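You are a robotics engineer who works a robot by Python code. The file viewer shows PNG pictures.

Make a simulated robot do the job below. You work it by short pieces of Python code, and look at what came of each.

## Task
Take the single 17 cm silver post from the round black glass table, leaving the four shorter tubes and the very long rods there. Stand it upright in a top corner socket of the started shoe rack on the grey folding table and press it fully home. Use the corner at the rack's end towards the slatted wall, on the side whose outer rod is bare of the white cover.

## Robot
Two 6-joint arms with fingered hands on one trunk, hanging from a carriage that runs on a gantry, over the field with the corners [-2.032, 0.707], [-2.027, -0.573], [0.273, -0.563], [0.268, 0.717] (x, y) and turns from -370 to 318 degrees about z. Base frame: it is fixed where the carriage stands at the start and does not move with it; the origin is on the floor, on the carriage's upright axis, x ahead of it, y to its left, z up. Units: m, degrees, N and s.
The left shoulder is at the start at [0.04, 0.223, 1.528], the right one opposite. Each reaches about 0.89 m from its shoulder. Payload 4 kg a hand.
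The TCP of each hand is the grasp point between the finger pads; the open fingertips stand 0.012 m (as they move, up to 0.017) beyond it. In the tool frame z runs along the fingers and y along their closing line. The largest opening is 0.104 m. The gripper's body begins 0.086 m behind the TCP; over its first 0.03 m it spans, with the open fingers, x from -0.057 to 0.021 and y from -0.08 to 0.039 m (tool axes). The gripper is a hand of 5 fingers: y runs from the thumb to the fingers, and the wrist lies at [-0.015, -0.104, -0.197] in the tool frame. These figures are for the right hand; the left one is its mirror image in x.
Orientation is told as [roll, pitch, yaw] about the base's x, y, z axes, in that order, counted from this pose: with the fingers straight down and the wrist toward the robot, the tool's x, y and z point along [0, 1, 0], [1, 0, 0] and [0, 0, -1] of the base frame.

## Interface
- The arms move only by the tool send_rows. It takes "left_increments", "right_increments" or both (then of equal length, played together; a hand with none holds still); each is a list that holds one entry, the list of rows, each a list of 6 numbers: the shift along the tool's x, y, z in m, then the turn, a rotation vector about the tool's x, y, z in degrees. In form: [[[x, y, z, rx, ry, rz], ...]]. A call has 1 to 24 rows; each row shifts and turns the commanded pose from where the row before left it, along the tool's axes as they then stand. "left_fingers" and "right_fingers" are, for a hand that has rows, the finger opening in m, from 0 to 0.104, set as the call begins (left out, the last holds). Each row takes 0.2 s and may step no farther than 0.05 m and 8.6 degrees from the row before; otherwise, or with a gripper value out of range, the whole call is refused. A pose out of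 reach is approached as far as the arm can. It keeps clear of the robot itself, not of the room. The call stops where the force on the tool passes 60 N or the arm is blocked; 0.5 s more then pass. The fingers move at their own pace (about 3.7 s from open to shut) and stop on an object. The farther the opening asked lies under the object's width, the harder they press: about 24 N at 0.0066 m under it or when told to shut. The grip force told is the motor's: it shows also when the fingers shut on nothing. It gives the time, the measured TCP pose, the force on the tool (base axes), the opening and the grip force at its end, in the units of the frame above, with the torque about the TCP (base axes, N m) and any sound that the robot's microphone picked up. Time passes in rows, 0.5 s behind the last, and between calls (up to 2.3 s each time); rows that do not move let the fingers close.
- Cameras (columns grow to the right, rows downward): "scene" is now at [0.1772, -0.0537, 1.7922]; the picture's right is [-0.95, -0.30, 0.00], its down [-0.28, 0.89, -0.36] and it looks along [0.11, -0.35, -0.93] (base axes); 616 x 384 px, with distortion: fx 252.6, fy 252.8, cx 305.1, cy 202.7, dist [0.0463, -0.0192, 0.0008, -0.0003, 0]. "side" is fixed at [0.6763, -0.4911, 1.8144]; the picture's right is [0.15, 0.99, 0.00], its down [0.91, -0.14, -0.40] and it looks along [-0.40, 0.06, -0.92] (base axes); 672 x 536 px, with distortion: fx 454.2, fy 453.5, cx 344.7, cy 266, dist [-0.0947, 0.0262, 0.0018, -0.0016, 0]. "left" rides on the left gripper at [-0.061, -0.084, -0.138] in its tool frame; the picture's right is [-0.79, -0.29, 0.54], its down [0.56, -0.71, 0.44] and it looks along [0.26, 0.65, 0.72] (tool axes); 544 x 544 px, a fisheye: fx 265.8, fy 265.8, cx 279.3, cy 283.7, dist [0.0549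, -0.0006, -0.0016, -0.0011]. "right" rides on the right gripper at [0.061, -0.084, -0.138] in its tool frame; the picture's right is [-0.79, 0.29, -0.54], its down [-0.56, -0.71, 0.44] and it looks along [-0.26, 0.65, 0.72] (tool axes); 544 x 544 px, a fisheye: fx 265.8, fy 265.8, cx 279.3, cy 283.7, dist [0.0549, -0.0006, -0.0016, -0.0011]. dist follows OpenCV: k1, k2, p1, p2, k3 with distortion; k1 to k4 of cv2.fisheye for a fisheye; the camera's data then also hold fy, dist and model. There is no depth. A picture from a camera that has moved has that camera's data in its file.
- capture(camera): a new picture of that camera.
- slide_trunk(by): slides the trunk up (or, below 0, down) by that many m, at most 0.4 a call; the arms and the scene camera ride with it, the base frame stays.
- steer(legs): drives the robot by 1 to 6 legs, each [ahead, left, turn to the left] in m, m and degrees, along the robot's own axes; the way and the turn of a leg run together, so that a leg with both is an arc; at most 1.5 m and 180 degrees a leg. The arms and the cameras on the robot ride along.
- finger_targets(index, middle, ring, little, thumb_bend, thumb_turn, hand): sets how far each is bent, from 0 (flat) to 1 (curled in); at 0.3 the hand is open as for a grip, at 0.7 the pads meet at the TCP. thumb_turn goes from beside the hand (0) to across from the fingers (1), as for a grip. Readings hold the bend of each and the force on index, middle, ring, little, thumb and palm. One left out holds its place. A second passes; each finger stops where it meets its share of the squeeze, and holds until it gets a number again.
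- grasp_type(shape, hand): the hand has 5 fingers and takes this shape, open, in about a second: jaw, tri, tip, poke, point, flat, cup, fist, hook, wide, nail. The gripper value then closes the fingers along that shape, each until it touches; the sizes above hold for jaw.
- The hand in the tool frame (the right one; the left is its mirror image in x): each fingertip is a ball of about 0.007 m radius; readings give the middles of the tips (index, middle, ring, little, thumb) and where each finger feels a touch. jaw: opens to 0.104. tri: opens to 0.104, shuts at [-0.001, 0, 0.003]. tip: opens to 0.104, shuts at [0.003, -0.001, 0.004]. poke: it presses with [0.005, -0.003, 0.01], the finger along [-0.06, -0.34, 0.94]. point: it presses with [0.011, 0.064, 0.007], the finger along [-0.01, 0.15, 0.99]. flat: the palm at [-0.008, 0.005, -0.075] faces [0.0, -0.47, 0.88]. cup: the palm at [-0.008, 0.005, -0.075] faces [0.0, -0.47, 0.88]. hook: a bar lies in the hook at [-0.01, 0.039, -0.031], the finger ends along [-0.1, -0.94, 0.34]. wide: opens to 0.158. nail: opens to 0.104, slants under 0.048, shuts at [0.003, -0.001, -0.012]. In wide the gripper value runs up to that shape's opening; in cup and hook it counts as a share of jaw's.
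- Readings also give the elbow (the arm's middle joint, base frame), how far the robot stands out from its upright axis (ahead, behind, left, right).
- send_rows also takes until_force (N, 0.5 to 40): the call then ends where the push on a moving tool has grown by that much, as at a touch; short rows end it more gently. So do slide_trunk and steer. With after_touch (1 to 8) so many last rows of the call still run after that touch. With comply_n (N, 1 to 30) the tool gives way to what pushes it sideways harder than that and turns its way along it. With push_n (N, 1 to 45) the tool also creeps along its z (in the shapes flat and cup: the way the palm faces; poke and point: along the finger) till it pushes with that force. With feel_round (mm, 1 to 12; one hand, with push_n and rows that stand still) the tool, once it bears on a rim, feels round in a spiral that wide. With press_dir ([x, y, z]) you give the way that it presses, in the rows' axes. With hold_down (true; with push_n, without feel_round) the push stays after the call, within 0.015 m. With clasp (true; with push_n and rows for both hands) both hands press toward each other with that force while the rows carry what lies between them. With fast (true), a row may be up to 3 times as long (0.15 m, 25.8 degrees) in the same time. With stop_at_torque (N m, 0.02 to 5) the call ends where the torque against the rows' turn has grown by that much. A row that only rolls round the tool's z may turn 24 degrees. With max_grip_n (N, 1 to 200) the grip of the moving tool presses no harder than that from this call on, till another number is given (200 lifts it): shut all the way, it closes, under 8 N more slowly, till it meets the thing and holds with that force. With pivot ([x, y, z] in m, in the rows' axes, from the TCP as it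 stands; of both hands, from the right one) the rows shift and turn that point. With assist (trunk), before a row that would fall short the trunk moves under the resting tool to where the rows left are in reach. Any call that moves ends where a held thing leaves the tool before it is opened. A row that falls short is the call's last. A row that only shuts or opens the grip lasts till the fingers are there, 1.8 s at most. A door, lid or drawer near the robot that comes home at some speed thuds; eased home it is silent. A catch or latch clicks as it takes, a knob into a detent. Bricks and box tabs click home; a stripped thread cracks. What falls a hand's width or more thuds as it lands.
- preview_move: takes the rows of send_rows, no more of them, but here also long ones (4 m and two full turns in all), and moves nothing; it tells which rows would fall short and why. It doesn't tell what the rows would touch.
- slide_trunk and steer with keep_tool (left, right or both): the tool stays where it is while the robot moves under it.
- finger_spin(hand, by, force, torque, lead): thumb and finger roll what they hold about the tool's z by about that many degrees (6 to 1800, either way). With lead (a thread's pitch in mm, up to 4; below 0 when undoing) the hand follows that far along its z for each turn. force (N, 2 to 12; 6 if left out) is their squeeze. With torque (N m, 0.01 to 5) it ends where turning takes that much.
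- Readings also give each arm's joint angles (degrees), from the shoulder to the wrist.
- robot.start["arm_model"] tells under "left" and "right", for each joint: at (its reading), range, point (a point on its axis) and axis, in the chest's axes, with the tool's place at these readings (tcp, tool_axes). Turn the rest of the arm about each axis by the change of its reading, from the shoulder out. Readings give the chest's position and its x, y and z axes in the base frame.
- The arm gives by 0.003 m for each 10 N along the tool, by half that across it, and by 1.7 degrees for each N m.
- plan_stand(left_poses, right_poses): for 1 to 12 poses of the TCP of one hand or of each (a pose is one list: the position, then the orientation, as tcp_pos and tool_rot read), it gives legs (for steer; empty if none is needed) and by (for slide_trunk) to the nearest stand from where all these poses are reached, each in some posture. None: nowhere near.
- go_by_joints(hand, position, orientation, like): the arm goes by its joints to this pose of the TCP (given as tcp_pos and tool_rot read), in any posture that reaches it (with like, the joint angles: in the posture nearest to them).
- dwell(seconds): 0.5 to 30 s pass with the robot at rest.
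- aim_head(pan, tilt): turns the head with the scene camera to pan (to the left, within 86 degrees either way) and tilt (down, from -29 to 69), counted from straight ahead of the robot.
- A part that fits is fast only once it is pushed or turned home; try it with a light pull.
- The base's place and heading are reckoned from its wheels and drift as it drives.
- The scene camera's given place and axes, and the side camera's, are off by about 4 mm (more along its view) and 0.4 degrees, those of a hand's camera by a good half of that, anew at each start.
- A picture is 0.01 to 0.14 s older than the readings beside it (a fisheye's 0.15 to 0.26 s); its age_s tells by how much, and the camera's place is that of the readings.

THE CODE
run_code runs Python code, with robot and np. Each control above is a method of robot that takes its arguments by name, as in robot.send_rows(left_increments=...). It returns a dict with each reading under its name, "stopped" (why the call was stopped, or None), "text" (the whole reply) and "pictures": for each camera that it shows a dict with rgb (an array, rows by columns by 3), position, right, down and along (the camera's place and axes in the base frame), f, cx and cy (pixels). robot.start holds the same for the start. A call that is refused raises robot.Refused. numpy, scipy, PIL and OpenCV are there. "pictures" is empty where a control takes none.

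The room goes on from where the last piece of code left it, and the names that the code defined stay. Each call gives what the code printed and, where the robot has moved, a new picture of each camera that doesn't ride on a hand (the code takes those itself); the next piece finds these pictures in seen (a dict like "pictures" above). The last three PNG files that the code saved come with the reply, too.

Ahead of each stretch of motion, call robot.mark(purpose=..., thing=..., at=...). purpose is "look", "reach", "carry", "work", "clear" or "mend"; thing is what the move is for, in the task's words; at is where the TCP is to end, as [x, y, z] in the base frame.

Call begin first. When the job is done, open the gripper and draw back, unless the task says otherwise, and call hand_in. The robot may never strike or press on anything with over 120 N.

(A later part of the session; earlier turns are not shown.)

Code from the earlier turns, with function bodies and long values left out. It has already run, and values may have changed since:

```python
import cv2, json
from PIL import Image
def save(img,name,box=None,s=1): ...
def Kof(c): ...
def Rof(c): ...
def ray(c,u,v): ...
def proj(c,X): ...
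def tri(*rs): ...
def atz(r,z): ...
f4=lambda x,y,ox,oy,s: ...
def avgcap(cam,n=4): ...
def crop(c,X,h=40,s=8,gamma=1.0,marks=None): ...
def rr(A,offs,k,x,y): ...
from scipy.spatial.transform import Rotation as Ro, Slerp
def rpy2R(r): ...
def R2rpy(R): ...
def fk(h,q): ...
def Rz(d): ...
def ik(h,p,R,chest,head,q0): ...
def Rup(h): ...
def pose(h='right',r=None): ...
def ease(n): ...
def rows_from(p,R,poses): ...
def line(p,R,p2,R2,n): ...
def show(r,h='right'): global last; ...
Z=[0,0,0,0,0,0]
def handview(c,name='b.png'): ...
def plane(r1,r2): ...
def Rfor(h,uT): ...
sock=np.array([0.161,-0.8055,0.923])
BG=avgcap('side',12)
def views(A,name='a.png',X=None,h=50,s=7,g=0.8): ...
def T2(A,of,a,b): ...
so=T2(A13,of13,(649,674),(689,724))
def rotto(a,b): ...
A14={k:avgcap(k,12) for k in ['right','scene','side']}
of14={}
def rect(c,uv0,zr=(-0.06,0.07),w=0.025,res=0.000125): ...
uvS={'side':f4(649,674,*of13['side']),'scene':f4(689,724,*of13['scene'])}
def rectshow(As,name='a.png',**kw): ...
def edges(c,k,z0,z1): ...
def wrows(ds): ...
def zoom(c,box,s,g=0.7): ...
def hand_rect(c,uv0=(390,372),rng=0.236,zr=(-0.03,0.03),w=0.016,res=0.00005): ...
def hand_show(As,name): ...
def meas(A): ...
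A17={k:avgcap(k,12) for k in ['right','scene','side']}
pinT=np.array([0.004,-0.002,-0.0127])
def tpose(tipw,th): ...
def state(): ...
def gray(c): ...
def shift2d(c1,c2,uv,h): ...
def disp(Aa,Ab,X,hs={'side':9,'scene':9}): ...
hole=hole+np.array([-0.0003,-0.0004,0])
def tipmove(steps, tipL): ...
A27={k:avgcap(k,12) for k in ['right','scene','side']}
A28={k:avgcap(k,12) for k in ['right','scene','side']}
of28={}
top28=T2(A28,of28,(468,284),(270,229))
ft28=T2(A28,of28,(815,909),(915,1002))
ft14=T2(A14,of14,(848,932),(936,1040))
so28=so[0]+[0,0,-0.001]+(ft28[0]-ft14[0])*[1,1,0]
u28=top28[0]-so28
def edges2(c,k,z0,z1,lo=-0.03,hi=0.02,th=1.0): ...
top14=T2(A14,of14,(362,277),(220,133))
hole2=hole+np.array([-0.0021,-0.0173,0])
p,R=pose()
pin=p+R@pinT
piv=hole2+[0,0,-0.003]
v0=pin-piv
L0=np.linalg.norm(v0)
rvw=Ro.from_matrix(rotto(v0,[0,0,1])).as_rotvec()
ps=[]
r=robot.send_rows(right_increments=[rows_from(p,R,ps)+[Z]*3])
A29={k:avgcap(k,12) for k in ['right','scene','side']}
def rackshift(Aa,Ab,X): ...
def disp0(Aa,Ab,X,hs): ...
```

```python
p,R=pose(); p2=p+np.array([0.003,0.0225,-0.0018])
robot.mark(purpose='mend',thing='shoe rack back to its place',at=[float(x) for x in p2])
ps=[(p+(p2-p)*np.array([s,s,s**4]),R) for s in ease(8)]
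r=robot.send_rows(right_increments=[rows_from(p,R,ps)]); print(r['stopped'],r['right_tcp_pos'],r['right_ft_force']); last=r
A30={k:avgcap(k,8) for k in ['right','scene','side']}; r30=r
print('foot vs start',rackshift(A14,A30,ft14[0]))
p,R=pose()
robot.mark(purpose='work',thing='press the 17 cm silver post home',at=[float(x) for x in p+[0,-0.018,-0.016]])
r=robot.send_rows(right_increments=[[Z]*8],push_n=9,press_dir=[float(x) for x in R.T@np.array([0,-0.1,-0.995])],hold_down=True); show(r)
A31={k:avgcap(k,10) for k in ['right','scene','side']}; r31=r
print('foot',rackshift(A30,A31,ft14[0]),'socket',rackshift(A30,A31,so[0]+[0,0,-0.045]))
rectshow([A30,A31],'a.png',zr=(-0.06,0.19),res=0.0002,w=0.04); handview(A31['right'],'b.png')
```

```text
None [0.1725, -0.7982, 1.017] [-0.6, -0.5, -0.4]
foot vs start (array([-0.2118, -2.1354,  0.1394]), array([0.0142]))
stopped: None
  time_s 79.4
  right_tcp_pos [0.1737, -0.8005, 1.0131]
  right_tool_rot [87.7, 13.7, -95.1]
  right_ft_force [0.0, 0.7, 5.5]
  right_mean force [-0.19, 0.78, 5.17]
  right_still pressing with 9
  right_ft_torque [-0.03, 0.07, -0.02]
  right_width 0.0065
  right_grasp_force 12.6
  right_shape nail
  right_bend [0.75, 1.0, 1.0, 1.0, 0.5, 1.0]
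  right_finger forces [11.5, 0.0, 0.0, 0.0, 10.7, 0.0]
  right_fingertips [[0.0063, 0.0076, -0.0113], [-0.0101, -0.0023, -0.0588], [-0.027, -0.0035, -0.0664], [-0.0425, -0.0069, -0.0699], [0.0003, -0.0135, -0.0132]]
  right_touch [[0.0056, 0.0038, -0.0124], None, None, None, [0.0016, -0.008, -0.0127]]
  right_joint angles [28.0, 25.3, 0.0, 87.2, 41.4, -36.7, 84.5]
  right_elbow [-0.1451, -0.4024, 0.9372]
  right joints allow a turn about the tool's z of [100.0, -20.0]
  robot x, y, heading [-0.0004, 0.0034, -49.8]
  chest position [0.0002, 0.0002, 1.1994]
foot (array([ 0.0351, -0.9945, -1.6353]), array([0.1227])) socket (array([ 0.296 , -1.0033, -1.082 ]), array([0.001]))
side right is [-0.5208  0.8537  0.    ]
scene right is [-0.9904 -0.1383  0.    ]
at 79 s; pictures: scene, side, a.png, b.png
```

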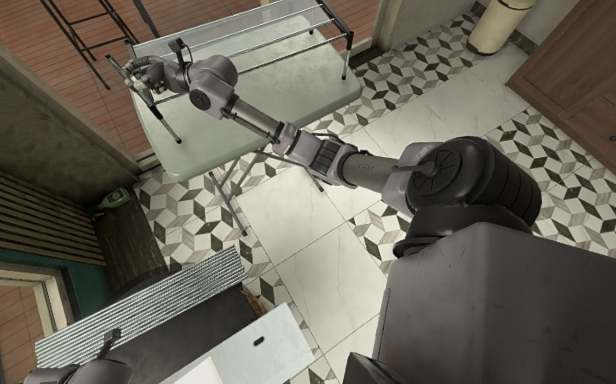

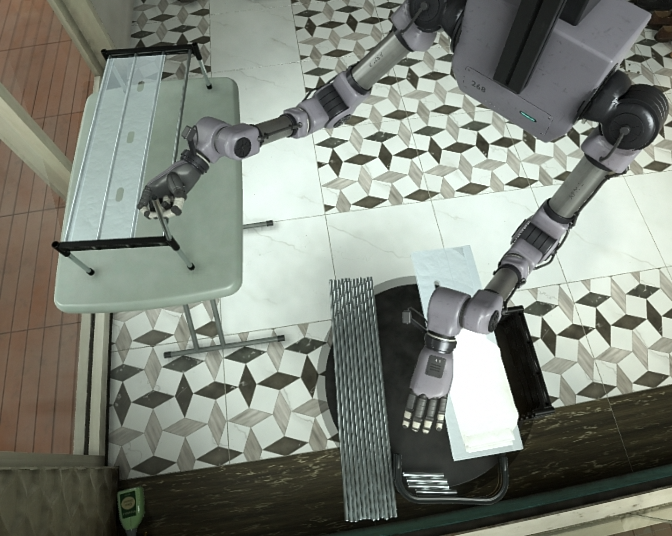

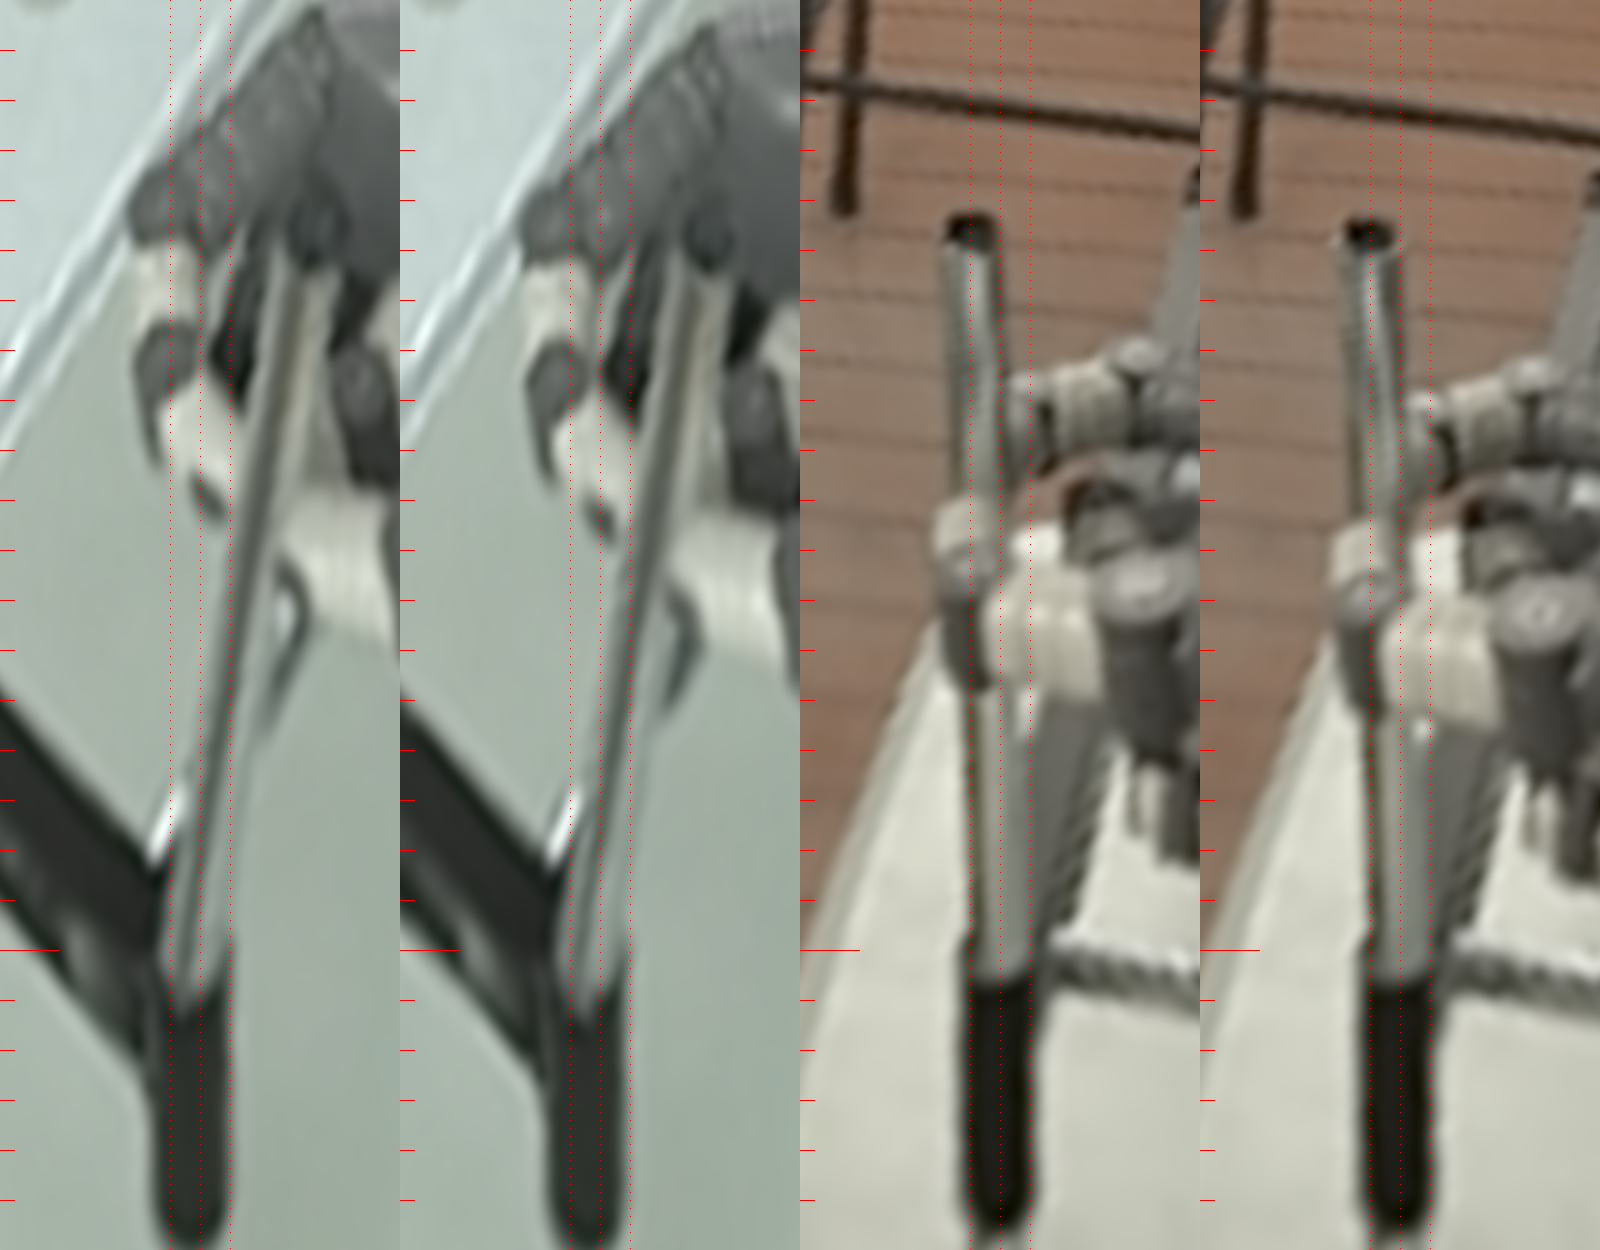

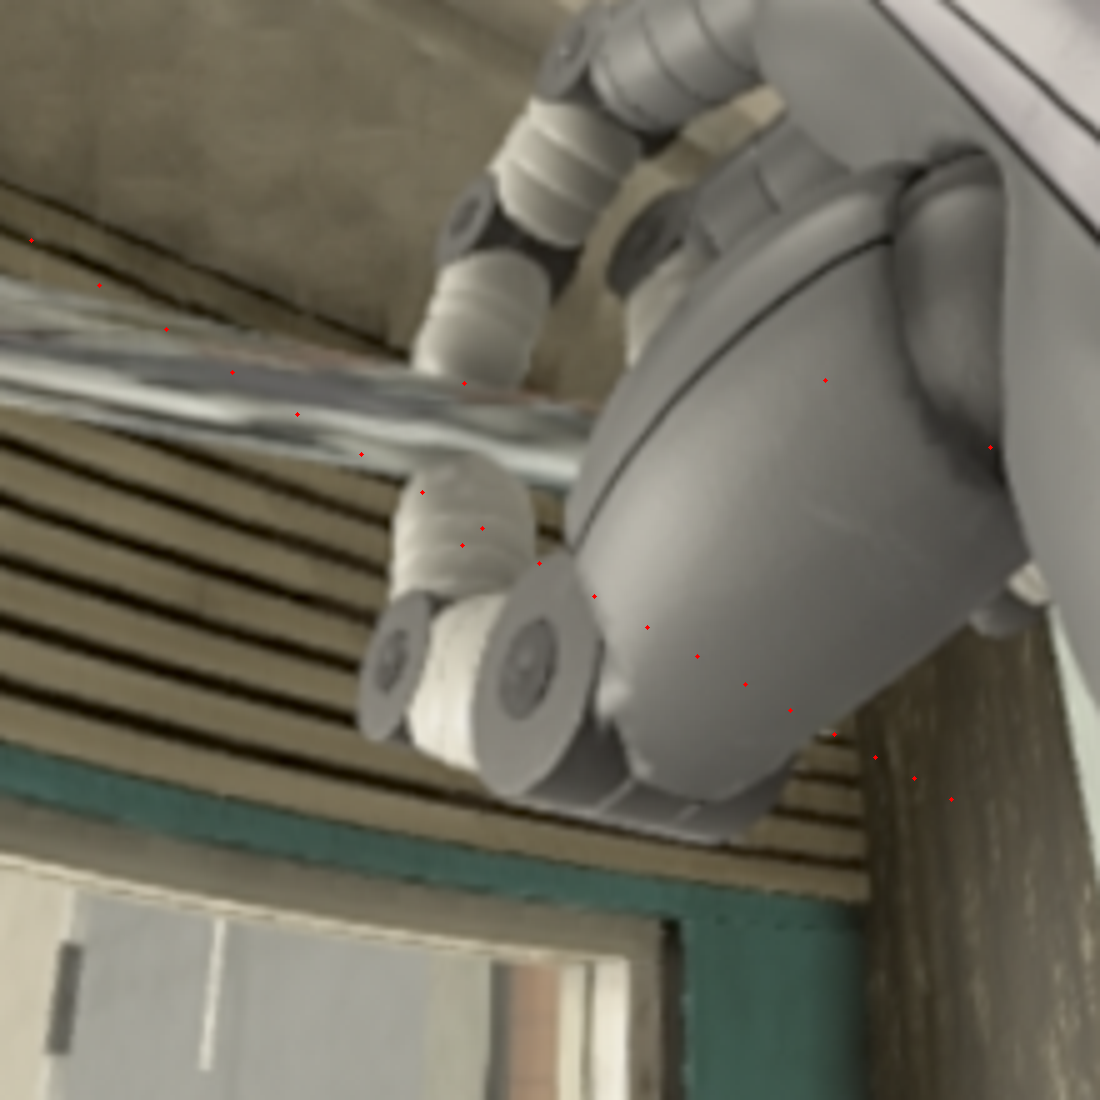

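```python
A32={k:avgcap(k,10) for k in ['right','scene','side']}
print('hand crept',A32['right']['position']-A31['right']['position'])
print('foot',rackshift(A31,A32,ft14[0]))
rectshow([A31,A32],'a.png',zr=(-0.06,0.19),res=0.0002,w=0.04)
of32=views(A32,'b.png',X=sock+[0,0.01,0.06],h=50,s=7)
palmT=np.array([-0.008,0.005,-0.075]); nT=np.array([0,-0.47,0.88]); nT/=np.linalg.norm(nT); fT=np.array([0,nT[2],-nT[1]])
def Rpalm(h,nw=(0,0,-1)):
    f=np.array([np.cos(np.radians(h)),np.sin(np.radians(h)),0]); n=np.array([0,0,-1.])
    W=np.array([np.cross(f,n),f,n]).T; T=np.array([np.cross(fT,nT),fT,nT]).T
    return rotto(n,nw)@W@T.T
ch=np.array([0,0,1.1995])
for h in [-30,-40,-50,-60,-70]:
    Rp=Rpalm(h,(0,-0.07,-1)); out=[]
    for X in ([0.16,-0.787,1.11],[0.16,-0.787,1.08],[0.158,-0.815,1.06]):
        q,er,pts=ik('right',np.array(X)-Rp@palmT,Rp,ch,-49.8,[30,20,0,85,30,-35,0]); out.append((q.round(0).tolist(),round(float(er),3)))
    print(h,out)
```

```text
hand crept [0. 0. 0.]
foot (array([ 0.0023, -0.0021, -0.005 ]), array([0.0004]))
side right is [-0.5208  0.8537  0.    ]
scene right is [-0.9904 -0.1383  0.    ]
{'side': (114, 173, 7), 'scene': (86, 38, 7)}
-30 [([47.0, 23.0, 0.0, 82.0, 42.0, -66.0, -22.0], 0.0), ([44.0, 22.0, 0.0, 81.0, 43.0, -63.0, -24.0], 0.0), ([47.0, 23.0, 0.0, 71.0, 46.0, -59.0, -31.0], 0.0)]
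-40 [([45.0, 19.0, 0.0, 85.0, 29.0, -63.0, -12.0], 0.0), ([42.0, 19.0, 0.0, 84.0, 29.0, -60.0, -13.0], 0.0), ([45.0, 20.0, 0.0, 75.0, 32.0, -55.0, -18.0], 0.0)]
-50 [([44.0, 15.0, 0.0, 85.0, 14.0, -62.0, -3.0], 0.0), ([41.0, 15.0, 0.0, 85.0, 14.0, -58.0, -3.0], 0.0), ([44.0, 16.0, 0.0, 76.0, 17.0, -52.0, -6.0], 0.0)]
-60 [([44.0, 11.0, 0.0, 84.0, -0.0, -61.0, 6.0], 0.0), ([41.0, 11.0, 0.0, 83.0, -0.0, -57.0, 7.0], 0.0), ([43.0, 13.0, 0.0, 75.0, 1.0, -51.0, 6.0], 0.0)]
-70 [([45.0, 8.0, 0.0, 81.0, -14.0, -60.0, 16.0], 0.0), ([42.0, 8.0, 0.0, 80.0, -15.0, -56.0, 18.0], 0.0), ([44.0, 9.0, 0.0, 72.0, -14.0, -50.0, 19.0], 0.0)]
at 79 s; pictures: a.png, b.png
```

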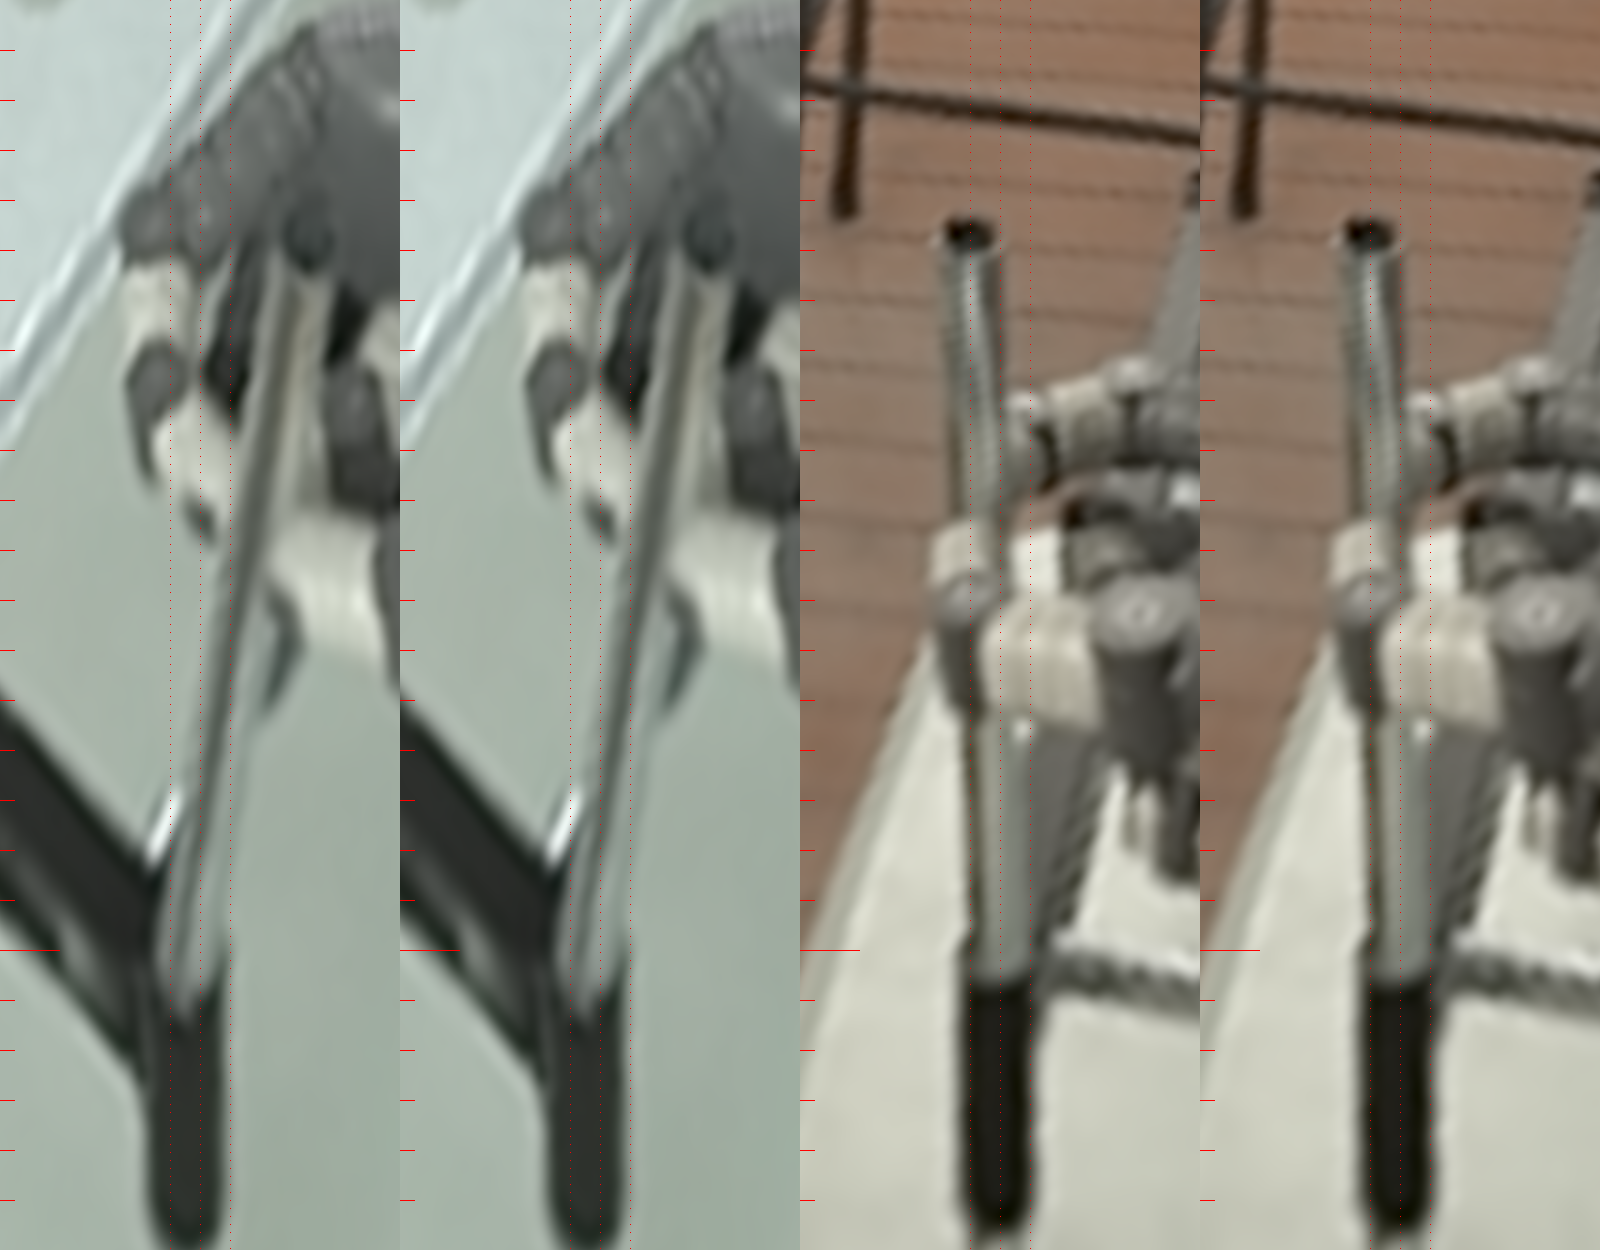

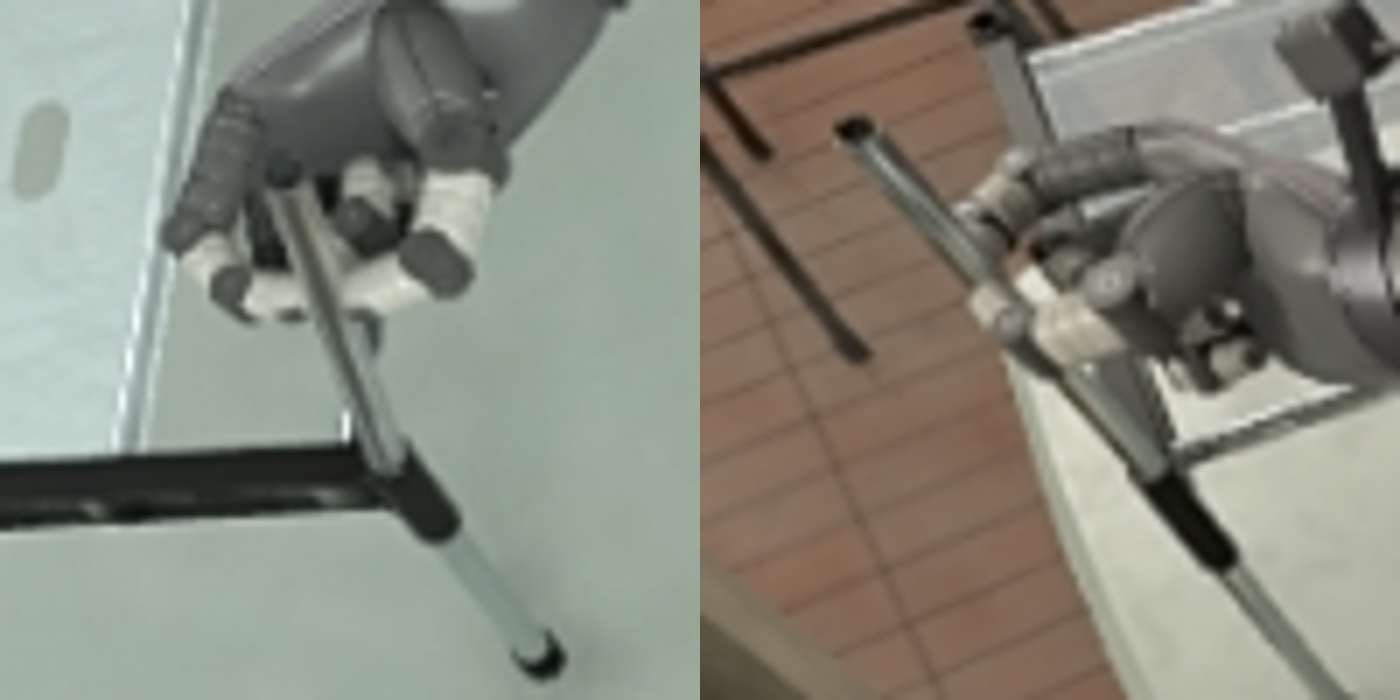

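```python
v2a=np.array([0.1584,-0.8122,0.9206])-np.array([0.1615,-0.8048,0.9225])
top32=T2(A32,of32,(283,170),(854-700,129)); topA=top32[0]+v2a; print(top32,topA)
Rp=Rpalm(-55,(-0.008,-0.07,-1)); p,R=pose()
rv=Ro.from_matrix(R.T@Rp).as_rotvec(); print(np.degrees(np.linalg.norm(rv)))
pend=topA-Rp@nT*0.022-Rp@palmT
robot.mark(purpose='reach',thing='top of the 17 cm silver post',at=[float(x) for x in pend])
ps=[(p+[0,0,0.001],R),(p+[0,0,0.002],R),(p+[0,0,0.002],R)]
for s in ease(7):
    ps.append((p+[0,0,0.002]+np.array([-0.05,0.008,0])*s+np.array([0,0,0.04])*s*s,R@Ro.from_rotvec(rv*0.12*s**3).as_matrix()))
r=robot.send_rows(right_increments=[rows_from(p,R,ps)],right_fingers=0.045); show(r)
A33={k:avgcap(k,8) for k in ['right','scene','side']}; r33=r
print('foot',rackshift(A32,A33,ft14[0]))
rectshow([A32,A33],'a.png',zr=(-0.06,0.19),res=0.0002,w=0.04); save(A33['right']['rgb'],'b.png',None,2)
```

```text
(array([ 0.1629, -0.7789,  1.084 ]), [0.002500324929078936, 0.00250032492907915]) [ 0.1598 -0.7863  1.0821]
99.67328884367362
stopped: None
  time_s 81.8
  right_tcp_pos [0.1232, -0.7922, 1.0525]
  right_tool_rot [78.7, 6.0, -94.9]
  right_ft_force [-0.1, -0.3, -0.3]
  right_ft_torque [0.0, 0.01, -0.01]
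  right_width 0.0438
  right_grasp_force 0.2
  right_shape nail
  right_bend [0.62, 0.93, 0.95, 0.96, 0.4, 1.0]
  right_finger forces [0.1, 0.1, 0.1, 0.0, 0.0, 0.1]
  right_fingertips [[0.0091, 0.0293, -0.0117], [-0.0095, -0.0029, -0.0474], [-0.0252, -0.0068, -0.0563], [-0.0425, -0.0092, -0.0622], [0.0003, -0.0299, -0.0134]]
  right_joint angles [25.1, 35.8, 0.0, 96.3, 43.6, -42.9, 82.8]
  right_elbow [-0.2028, -0.4154, 0.9603]
  right joints allow a turn about the tool's z of [120.0, -30.0]
  robot x, y, heading [-0.0004, 0.0034, -49.8]
  chest position [-0.0, 0.0005, 1.1995]
foot (array([0.1865, 0.8434, 1.3874]), array([0.0662]))
side right is [-0.5208  0.8537  0.    ]
scene right is [-0.9904 -0.1383  0.    ]
at 82 s; pictures: scene, side, a.png, b.png
```

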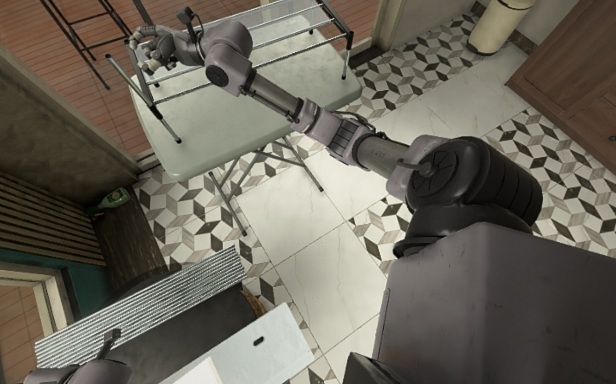

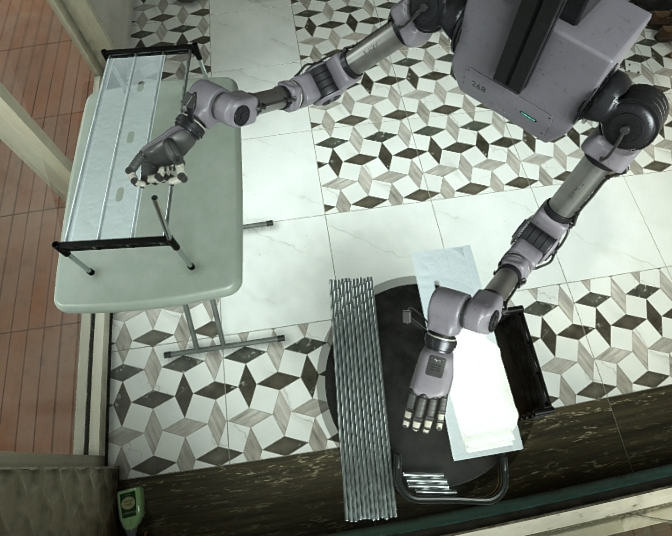

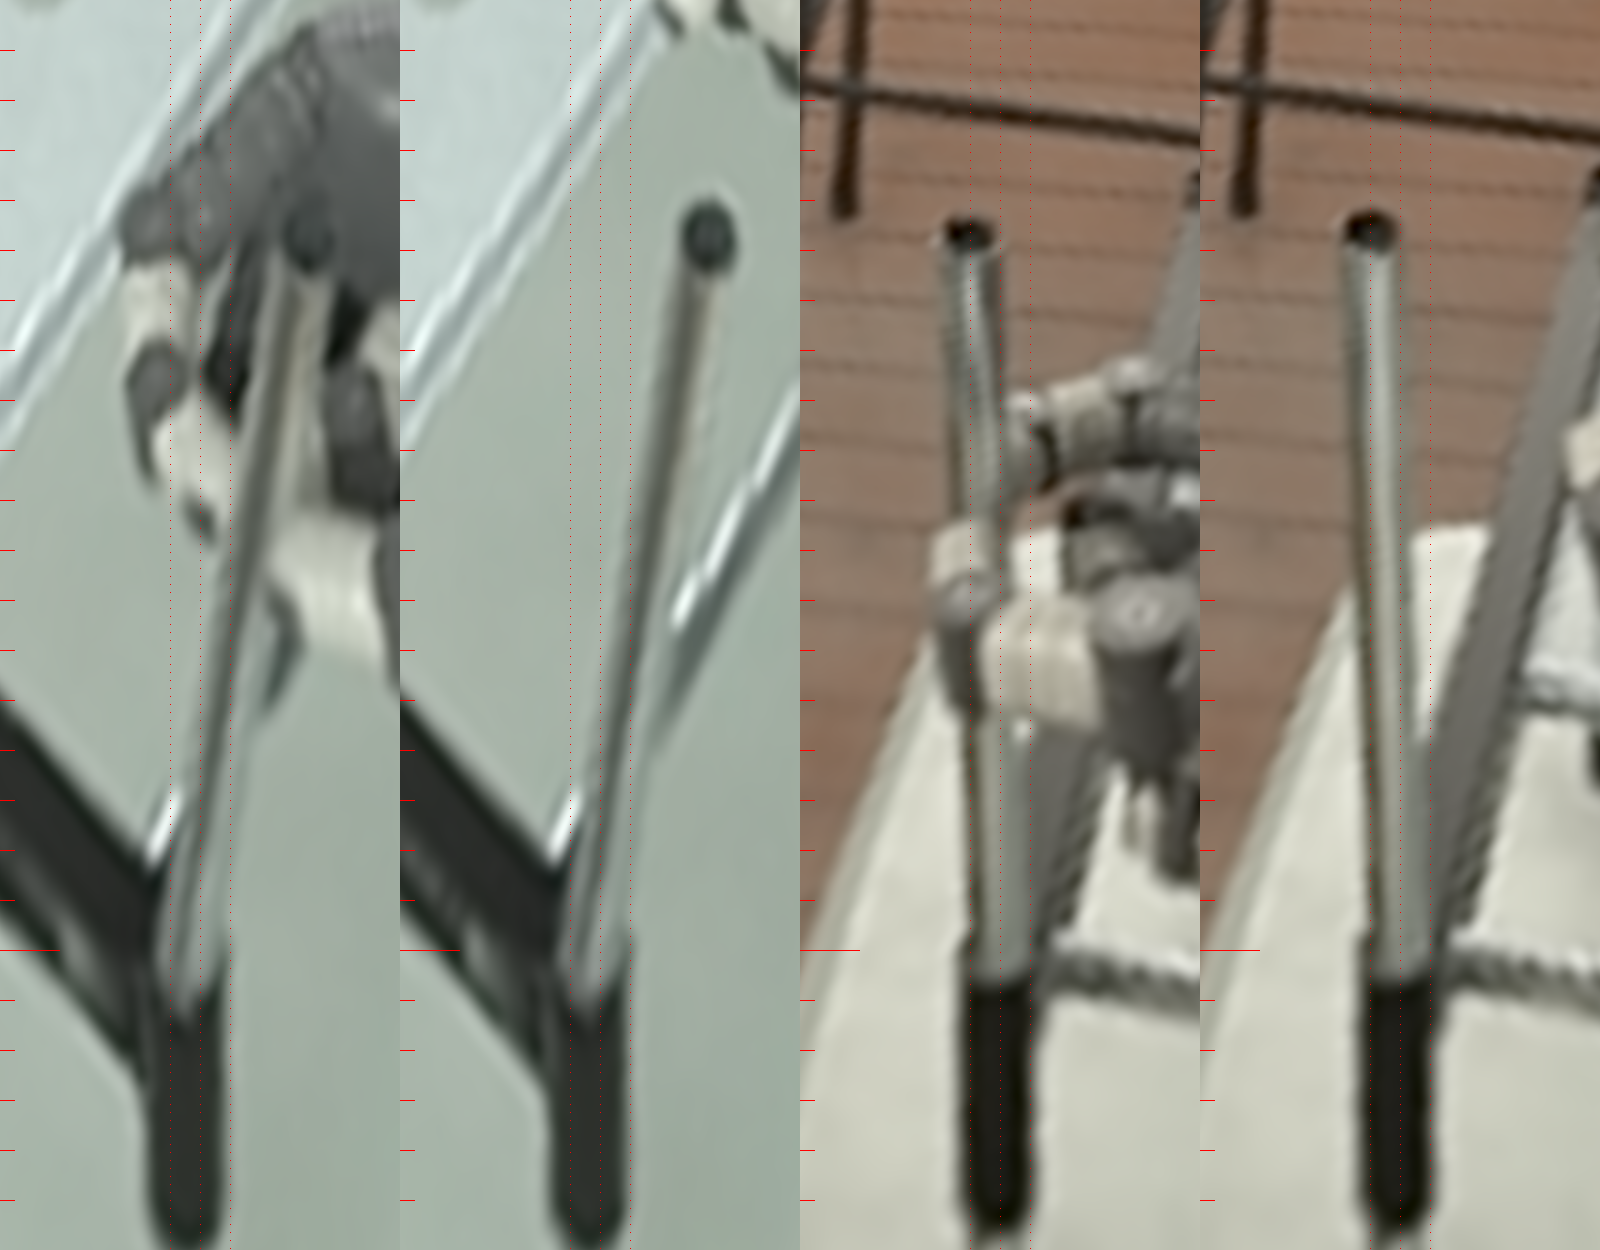

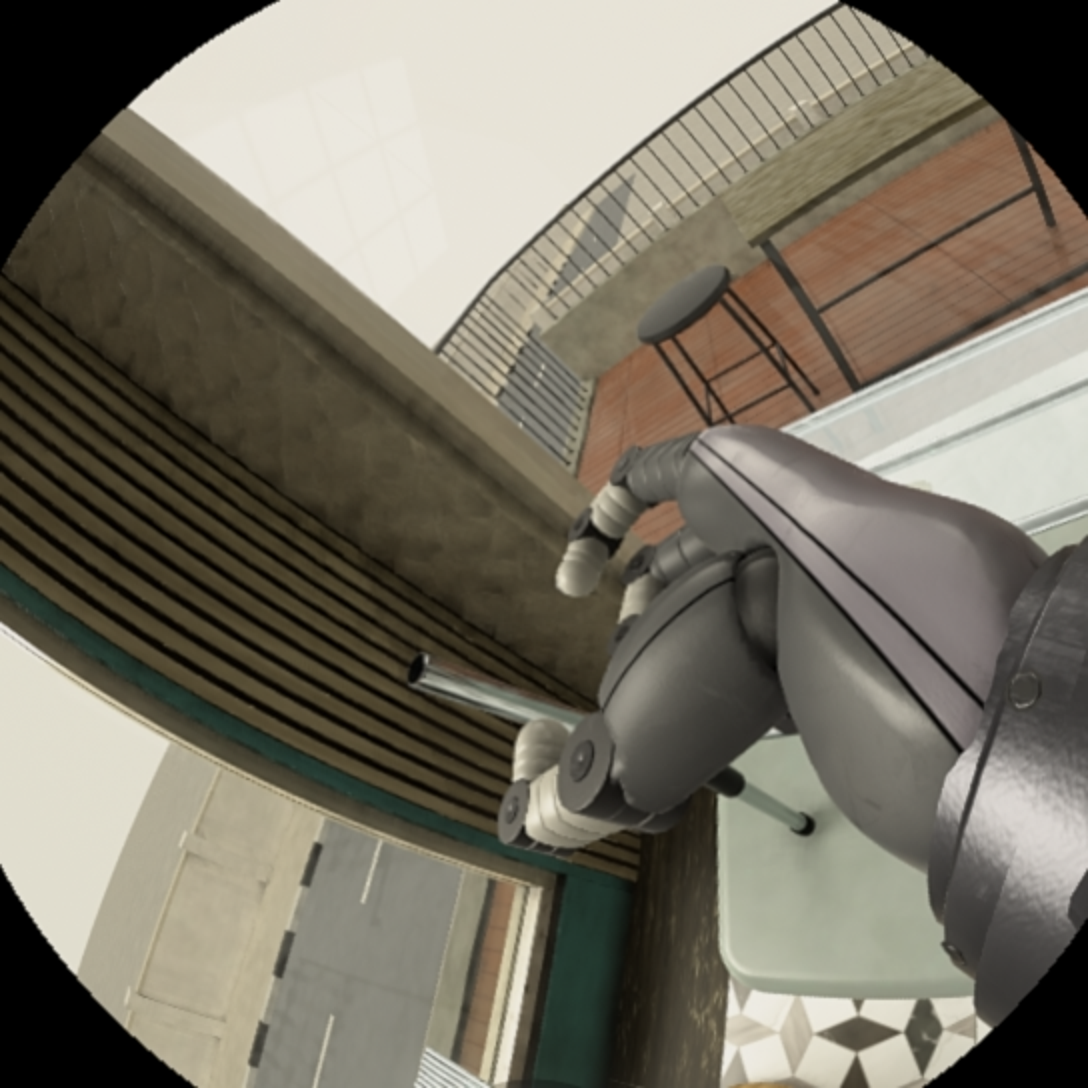

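```python
r=robot.grasp_type(shape='flat',hand='right'); last=r; print(r['stopped'],r['right_fingertips'])
p,R=pose(); rv=Ro.from_matrix(R.T@Rp).as_rotvec()
loc0=R.T@(topA-p); loc1=palmT+nT*0.022; print(loc0)
w=np.r_[0.25,0.6,0.9,np.ones(9),0.9,0.6,0.25]; sr=np.cumsum(w)/w.sum(); ps=[]; q=np.array(last['right_joint angles']); ok=True
for s in sr:
    RR=R@Ro.from_rotvec(rv*s).as_matrix(); pp=topA-RR@(loc0+(loc1-loc0)*s**1.5); ps.append((pp,RR))
    q,er,_=ik('right',pp,RR,ch,-49.8,q); ok&=er<1e-3
print(q,ok,[round(float((np.array(t)-palmT)@nT),4) for t in r['right_fingertips']])
if ok:
    r=robot.send_rows(right_increments=[rows_from(p,R,ps)]); show(r)
    A34={k:avgcap(k,8) for k in ['right','scene','side']}; r34=r
    print('foot',rackshift(A33,A34,ft14[0]))
    of34=views(A34,'a.png',X=sock+[0,0.01,0.10],h=70,s=5); save(A34['right']['rgb'],'b.png',None,2)
```

```text
None [[0.0147, 0.0932, -0.0224], [-0.0101, 0.103, -0.0176], [-0.035, 0.0919, -0.0174], [-0.0581, 0.0684, -0.0289], [0.0465, 0.052, -0.0463]]
[ 0.0344 -0.0104  0.0291]
[ 43.4313  12.96     0.      85.4088   6.7633 -60.9707   1.5797] True [0.0048, 0.0045, 0.0099, 0.0108, 0.0032]
stopped: None
  time_s 86.2
  right_tcp_pos [0.1826, -0.8103, 1.0378]
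  right_tool_rot [-3.1, -31.0, -53.3]
  right_ft_force [0.7, -0.1, -0.7]
  right_ft_torque [0.0, -0.01, 0.04]
  right_width 0.096
  right_grasp_force 0.1
  right_shape flat
  right_bend [0.01, 0.0, 0.0, 0.0, 0.71, 0.01]
  right_finger forces [0.1, 0.0, 0.0, 0.0, 0.1, 0.0]
  right_fingertips [[0.0151, 0.0956, -0.0235], [-0.01, 0.1063, -0.0189], [-0.0349, 0.0965, -0.0232], [-0.0593, 0.0748, -0.0362], [0.0401, 0.0562, -0.0475]]
  right_joint angles [43.4, 13.2, 0.0, 85.6, 7.1, -61.1, 1.5]
  right_elbow [-0.0414, -0.4199, 0.9768]
  right joints allow a turn about the tool's z of [130.0, -100.0]
  robot x, y, heading [-0.0004, 0.0034, -49.8]
  chest position [-0.0, 0.0005, 1.1995]
foot (array([-0.014 ,  0.0049, -0.0077]), array([0.0088]))
{'side': (88, 144, 5), 'scene': (55, 4, 5)}
at 86 s; pictures: scene, side, a.png, b.png
```

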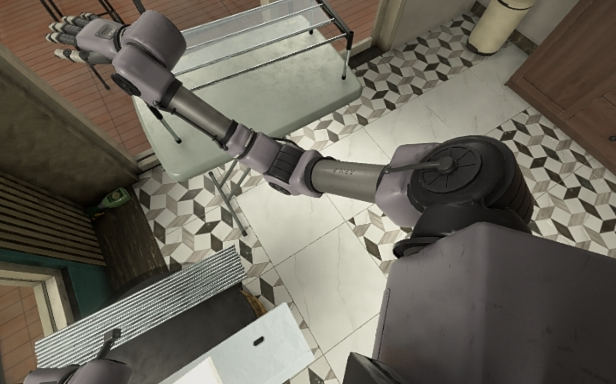

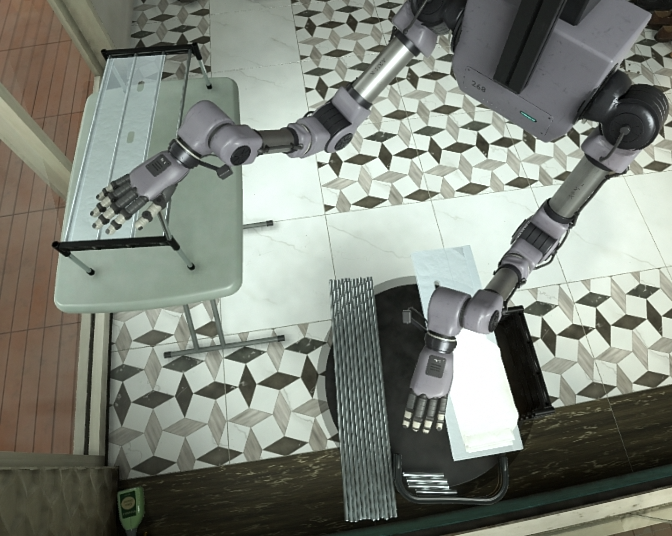

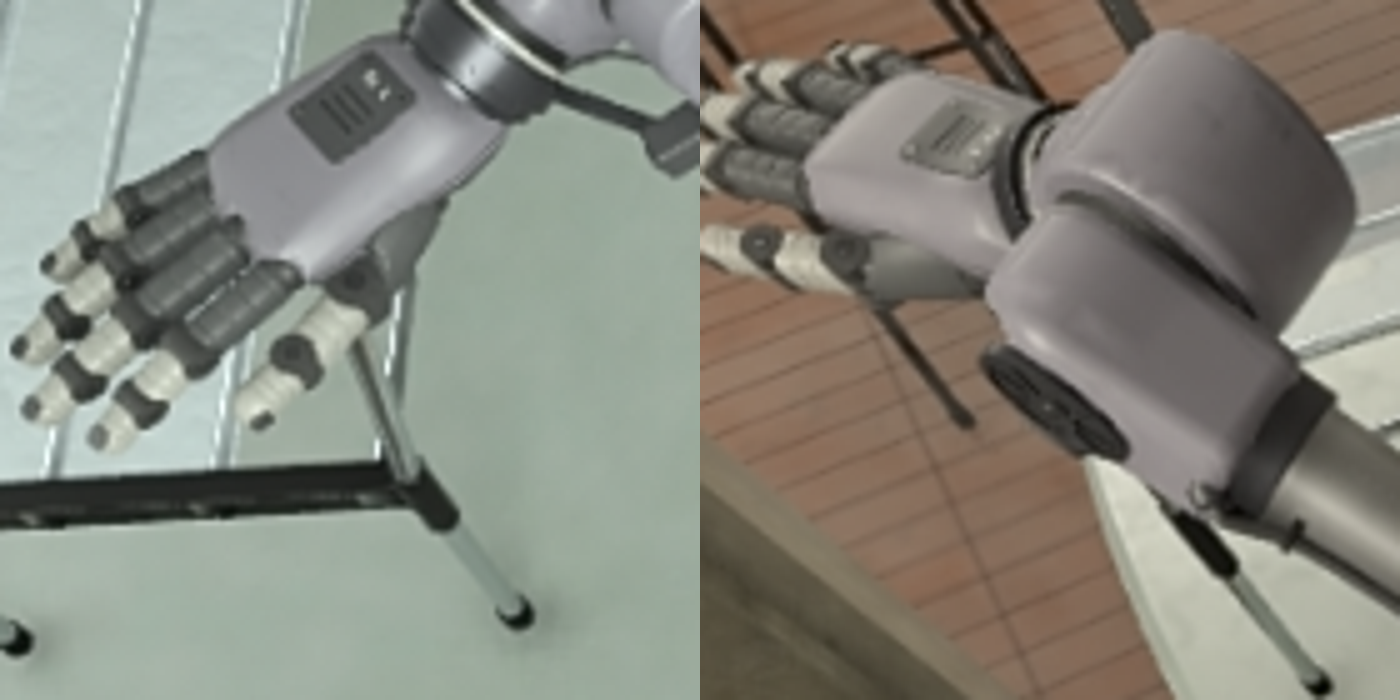

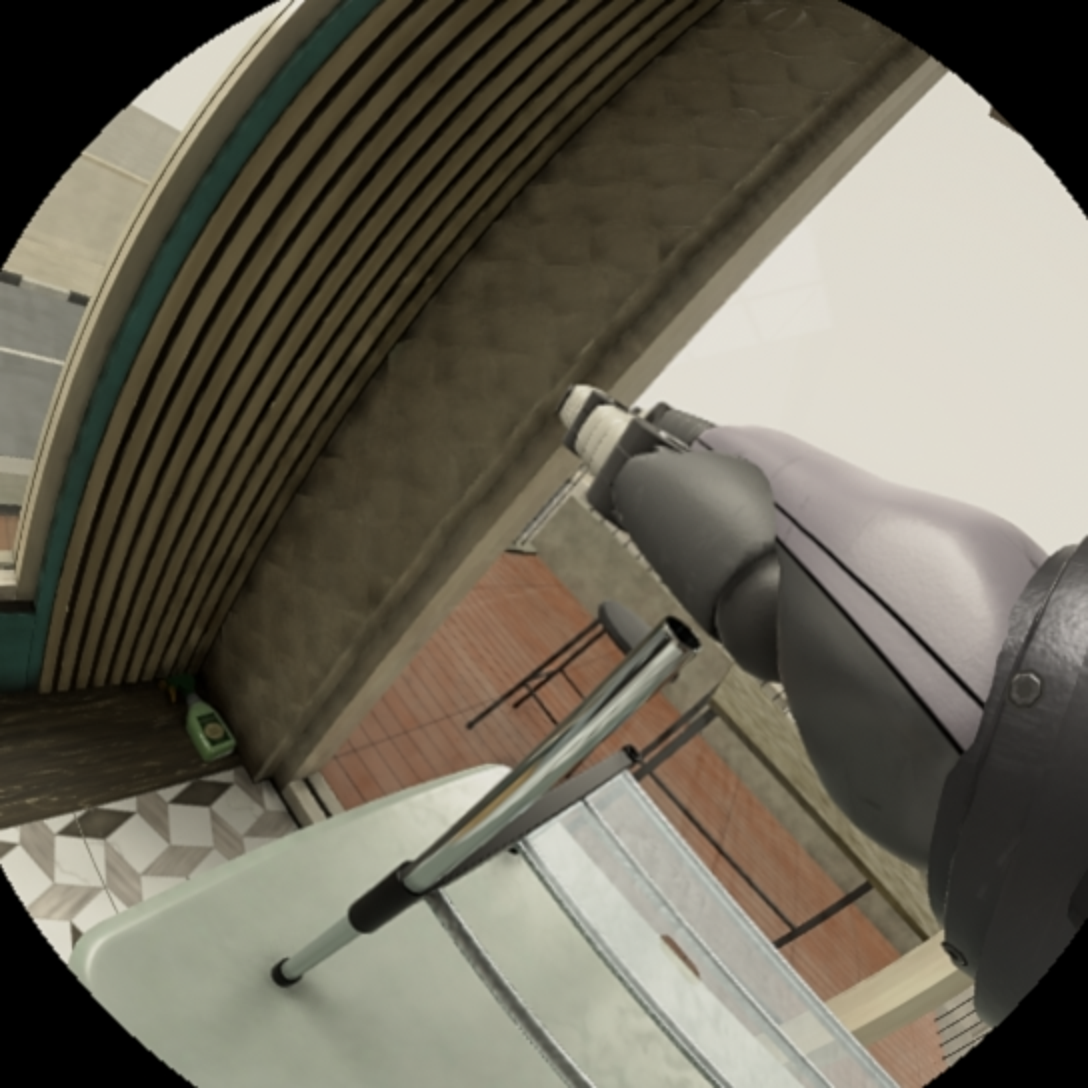

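```python
p,R=pose(); c=A34['right']
X=tri(ray(c,*f4(683,634,0,0,2)),ray(A33['right'],*f4(417,668,0,0,2))); print(X,topA,R.T@(X[0]-p)-palmT)
ud=np.array([-0.015,-0.17,-0.985])
robot.mark(purpose='work',thing='press the 17 cm silver post home',at=[float(x) for x in p+[-0.003,-0.03,-0.045]])
nw=R@nT
r=robot.send_rows(right_increments=[wrows([nw*0.004]*4+[nw*0.002]*2+[ud*0.0012]*14)],until_force=15); show(r)
A35={k:avgcap(k,8) for k in ['right','scene','side']}; r35=r
print('foot',rackshift(A34,A35,ft14[0]))
of35=views(A35,'a.png',X=sock+[0,0.01,0.10],h=70,s=5); save(A35['right']['rgb'],'b.png',None,2)
```

```text
(array([ 0.1609, -0.7906,  1.0822]), [0.00019655095601947488, 0.00019655095601919575]) [ 0.1598 -0.7863  1.0821] [-0.0005 -0.0068  0.0225]
stopped: stopped in row 20 (right hand): the force on the tool changed by as much as was asked; the commanded pose now lies on the row's line, as far along as the tool got
  time_s 90.9
  right_tcp_pos [0.1816, -0.8146, 1.0102]
  right_tool_rot [-3.4, -31.4, -53.3]
  right_ft_force [0.5, 0.5, 3.0]
  right_ft_torque [0.03, 0.05, 0.03]
  right_width 0.096
  right_grasp_force 0.1
  right_shape flat
  right_bend [0.01, 0.0, 0.0, 0.0, 0.71, 0.01]
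  right_finger forces [0.0, 0.0, 0.0, 0.1, 0.0, 3.2]
  right_fingertips [[0.0151, 0.0956, -0.0235], [-0.01, 0.1063, -0.0189], [-0.0349, 0.0965, -0.0232], [-0.0593, 0.0748, -0.0362], [0.0401, 0.0562, -0.0475]]
  right_joint angles [41.2, 13.2, 0.0, 83.8, 7.0, -56.9, 1.4]
  right_elbow [-0.0459, -0.4126, 0.9682]
  right joints allow a turn about the tool's z of [130.0, -90.0]
  robot x, y, heading [-0.0004, 0.0034, -49.8]
  chest position [0.0001, 0.0002, 1.1994]
  stopped in row 20 (right hand) the force on the tool changed by as much as was asked; the commanded pose now lies on the row's line, as far along as the tool got
foot (array([ 0.3539, -1.7686, -0.5128]), array([0.0704]))
{'side': (88, 144, 5), 'scene': (55, 4, 5)}
at 91 s; pictures: scene, side, a.png, b.png
```

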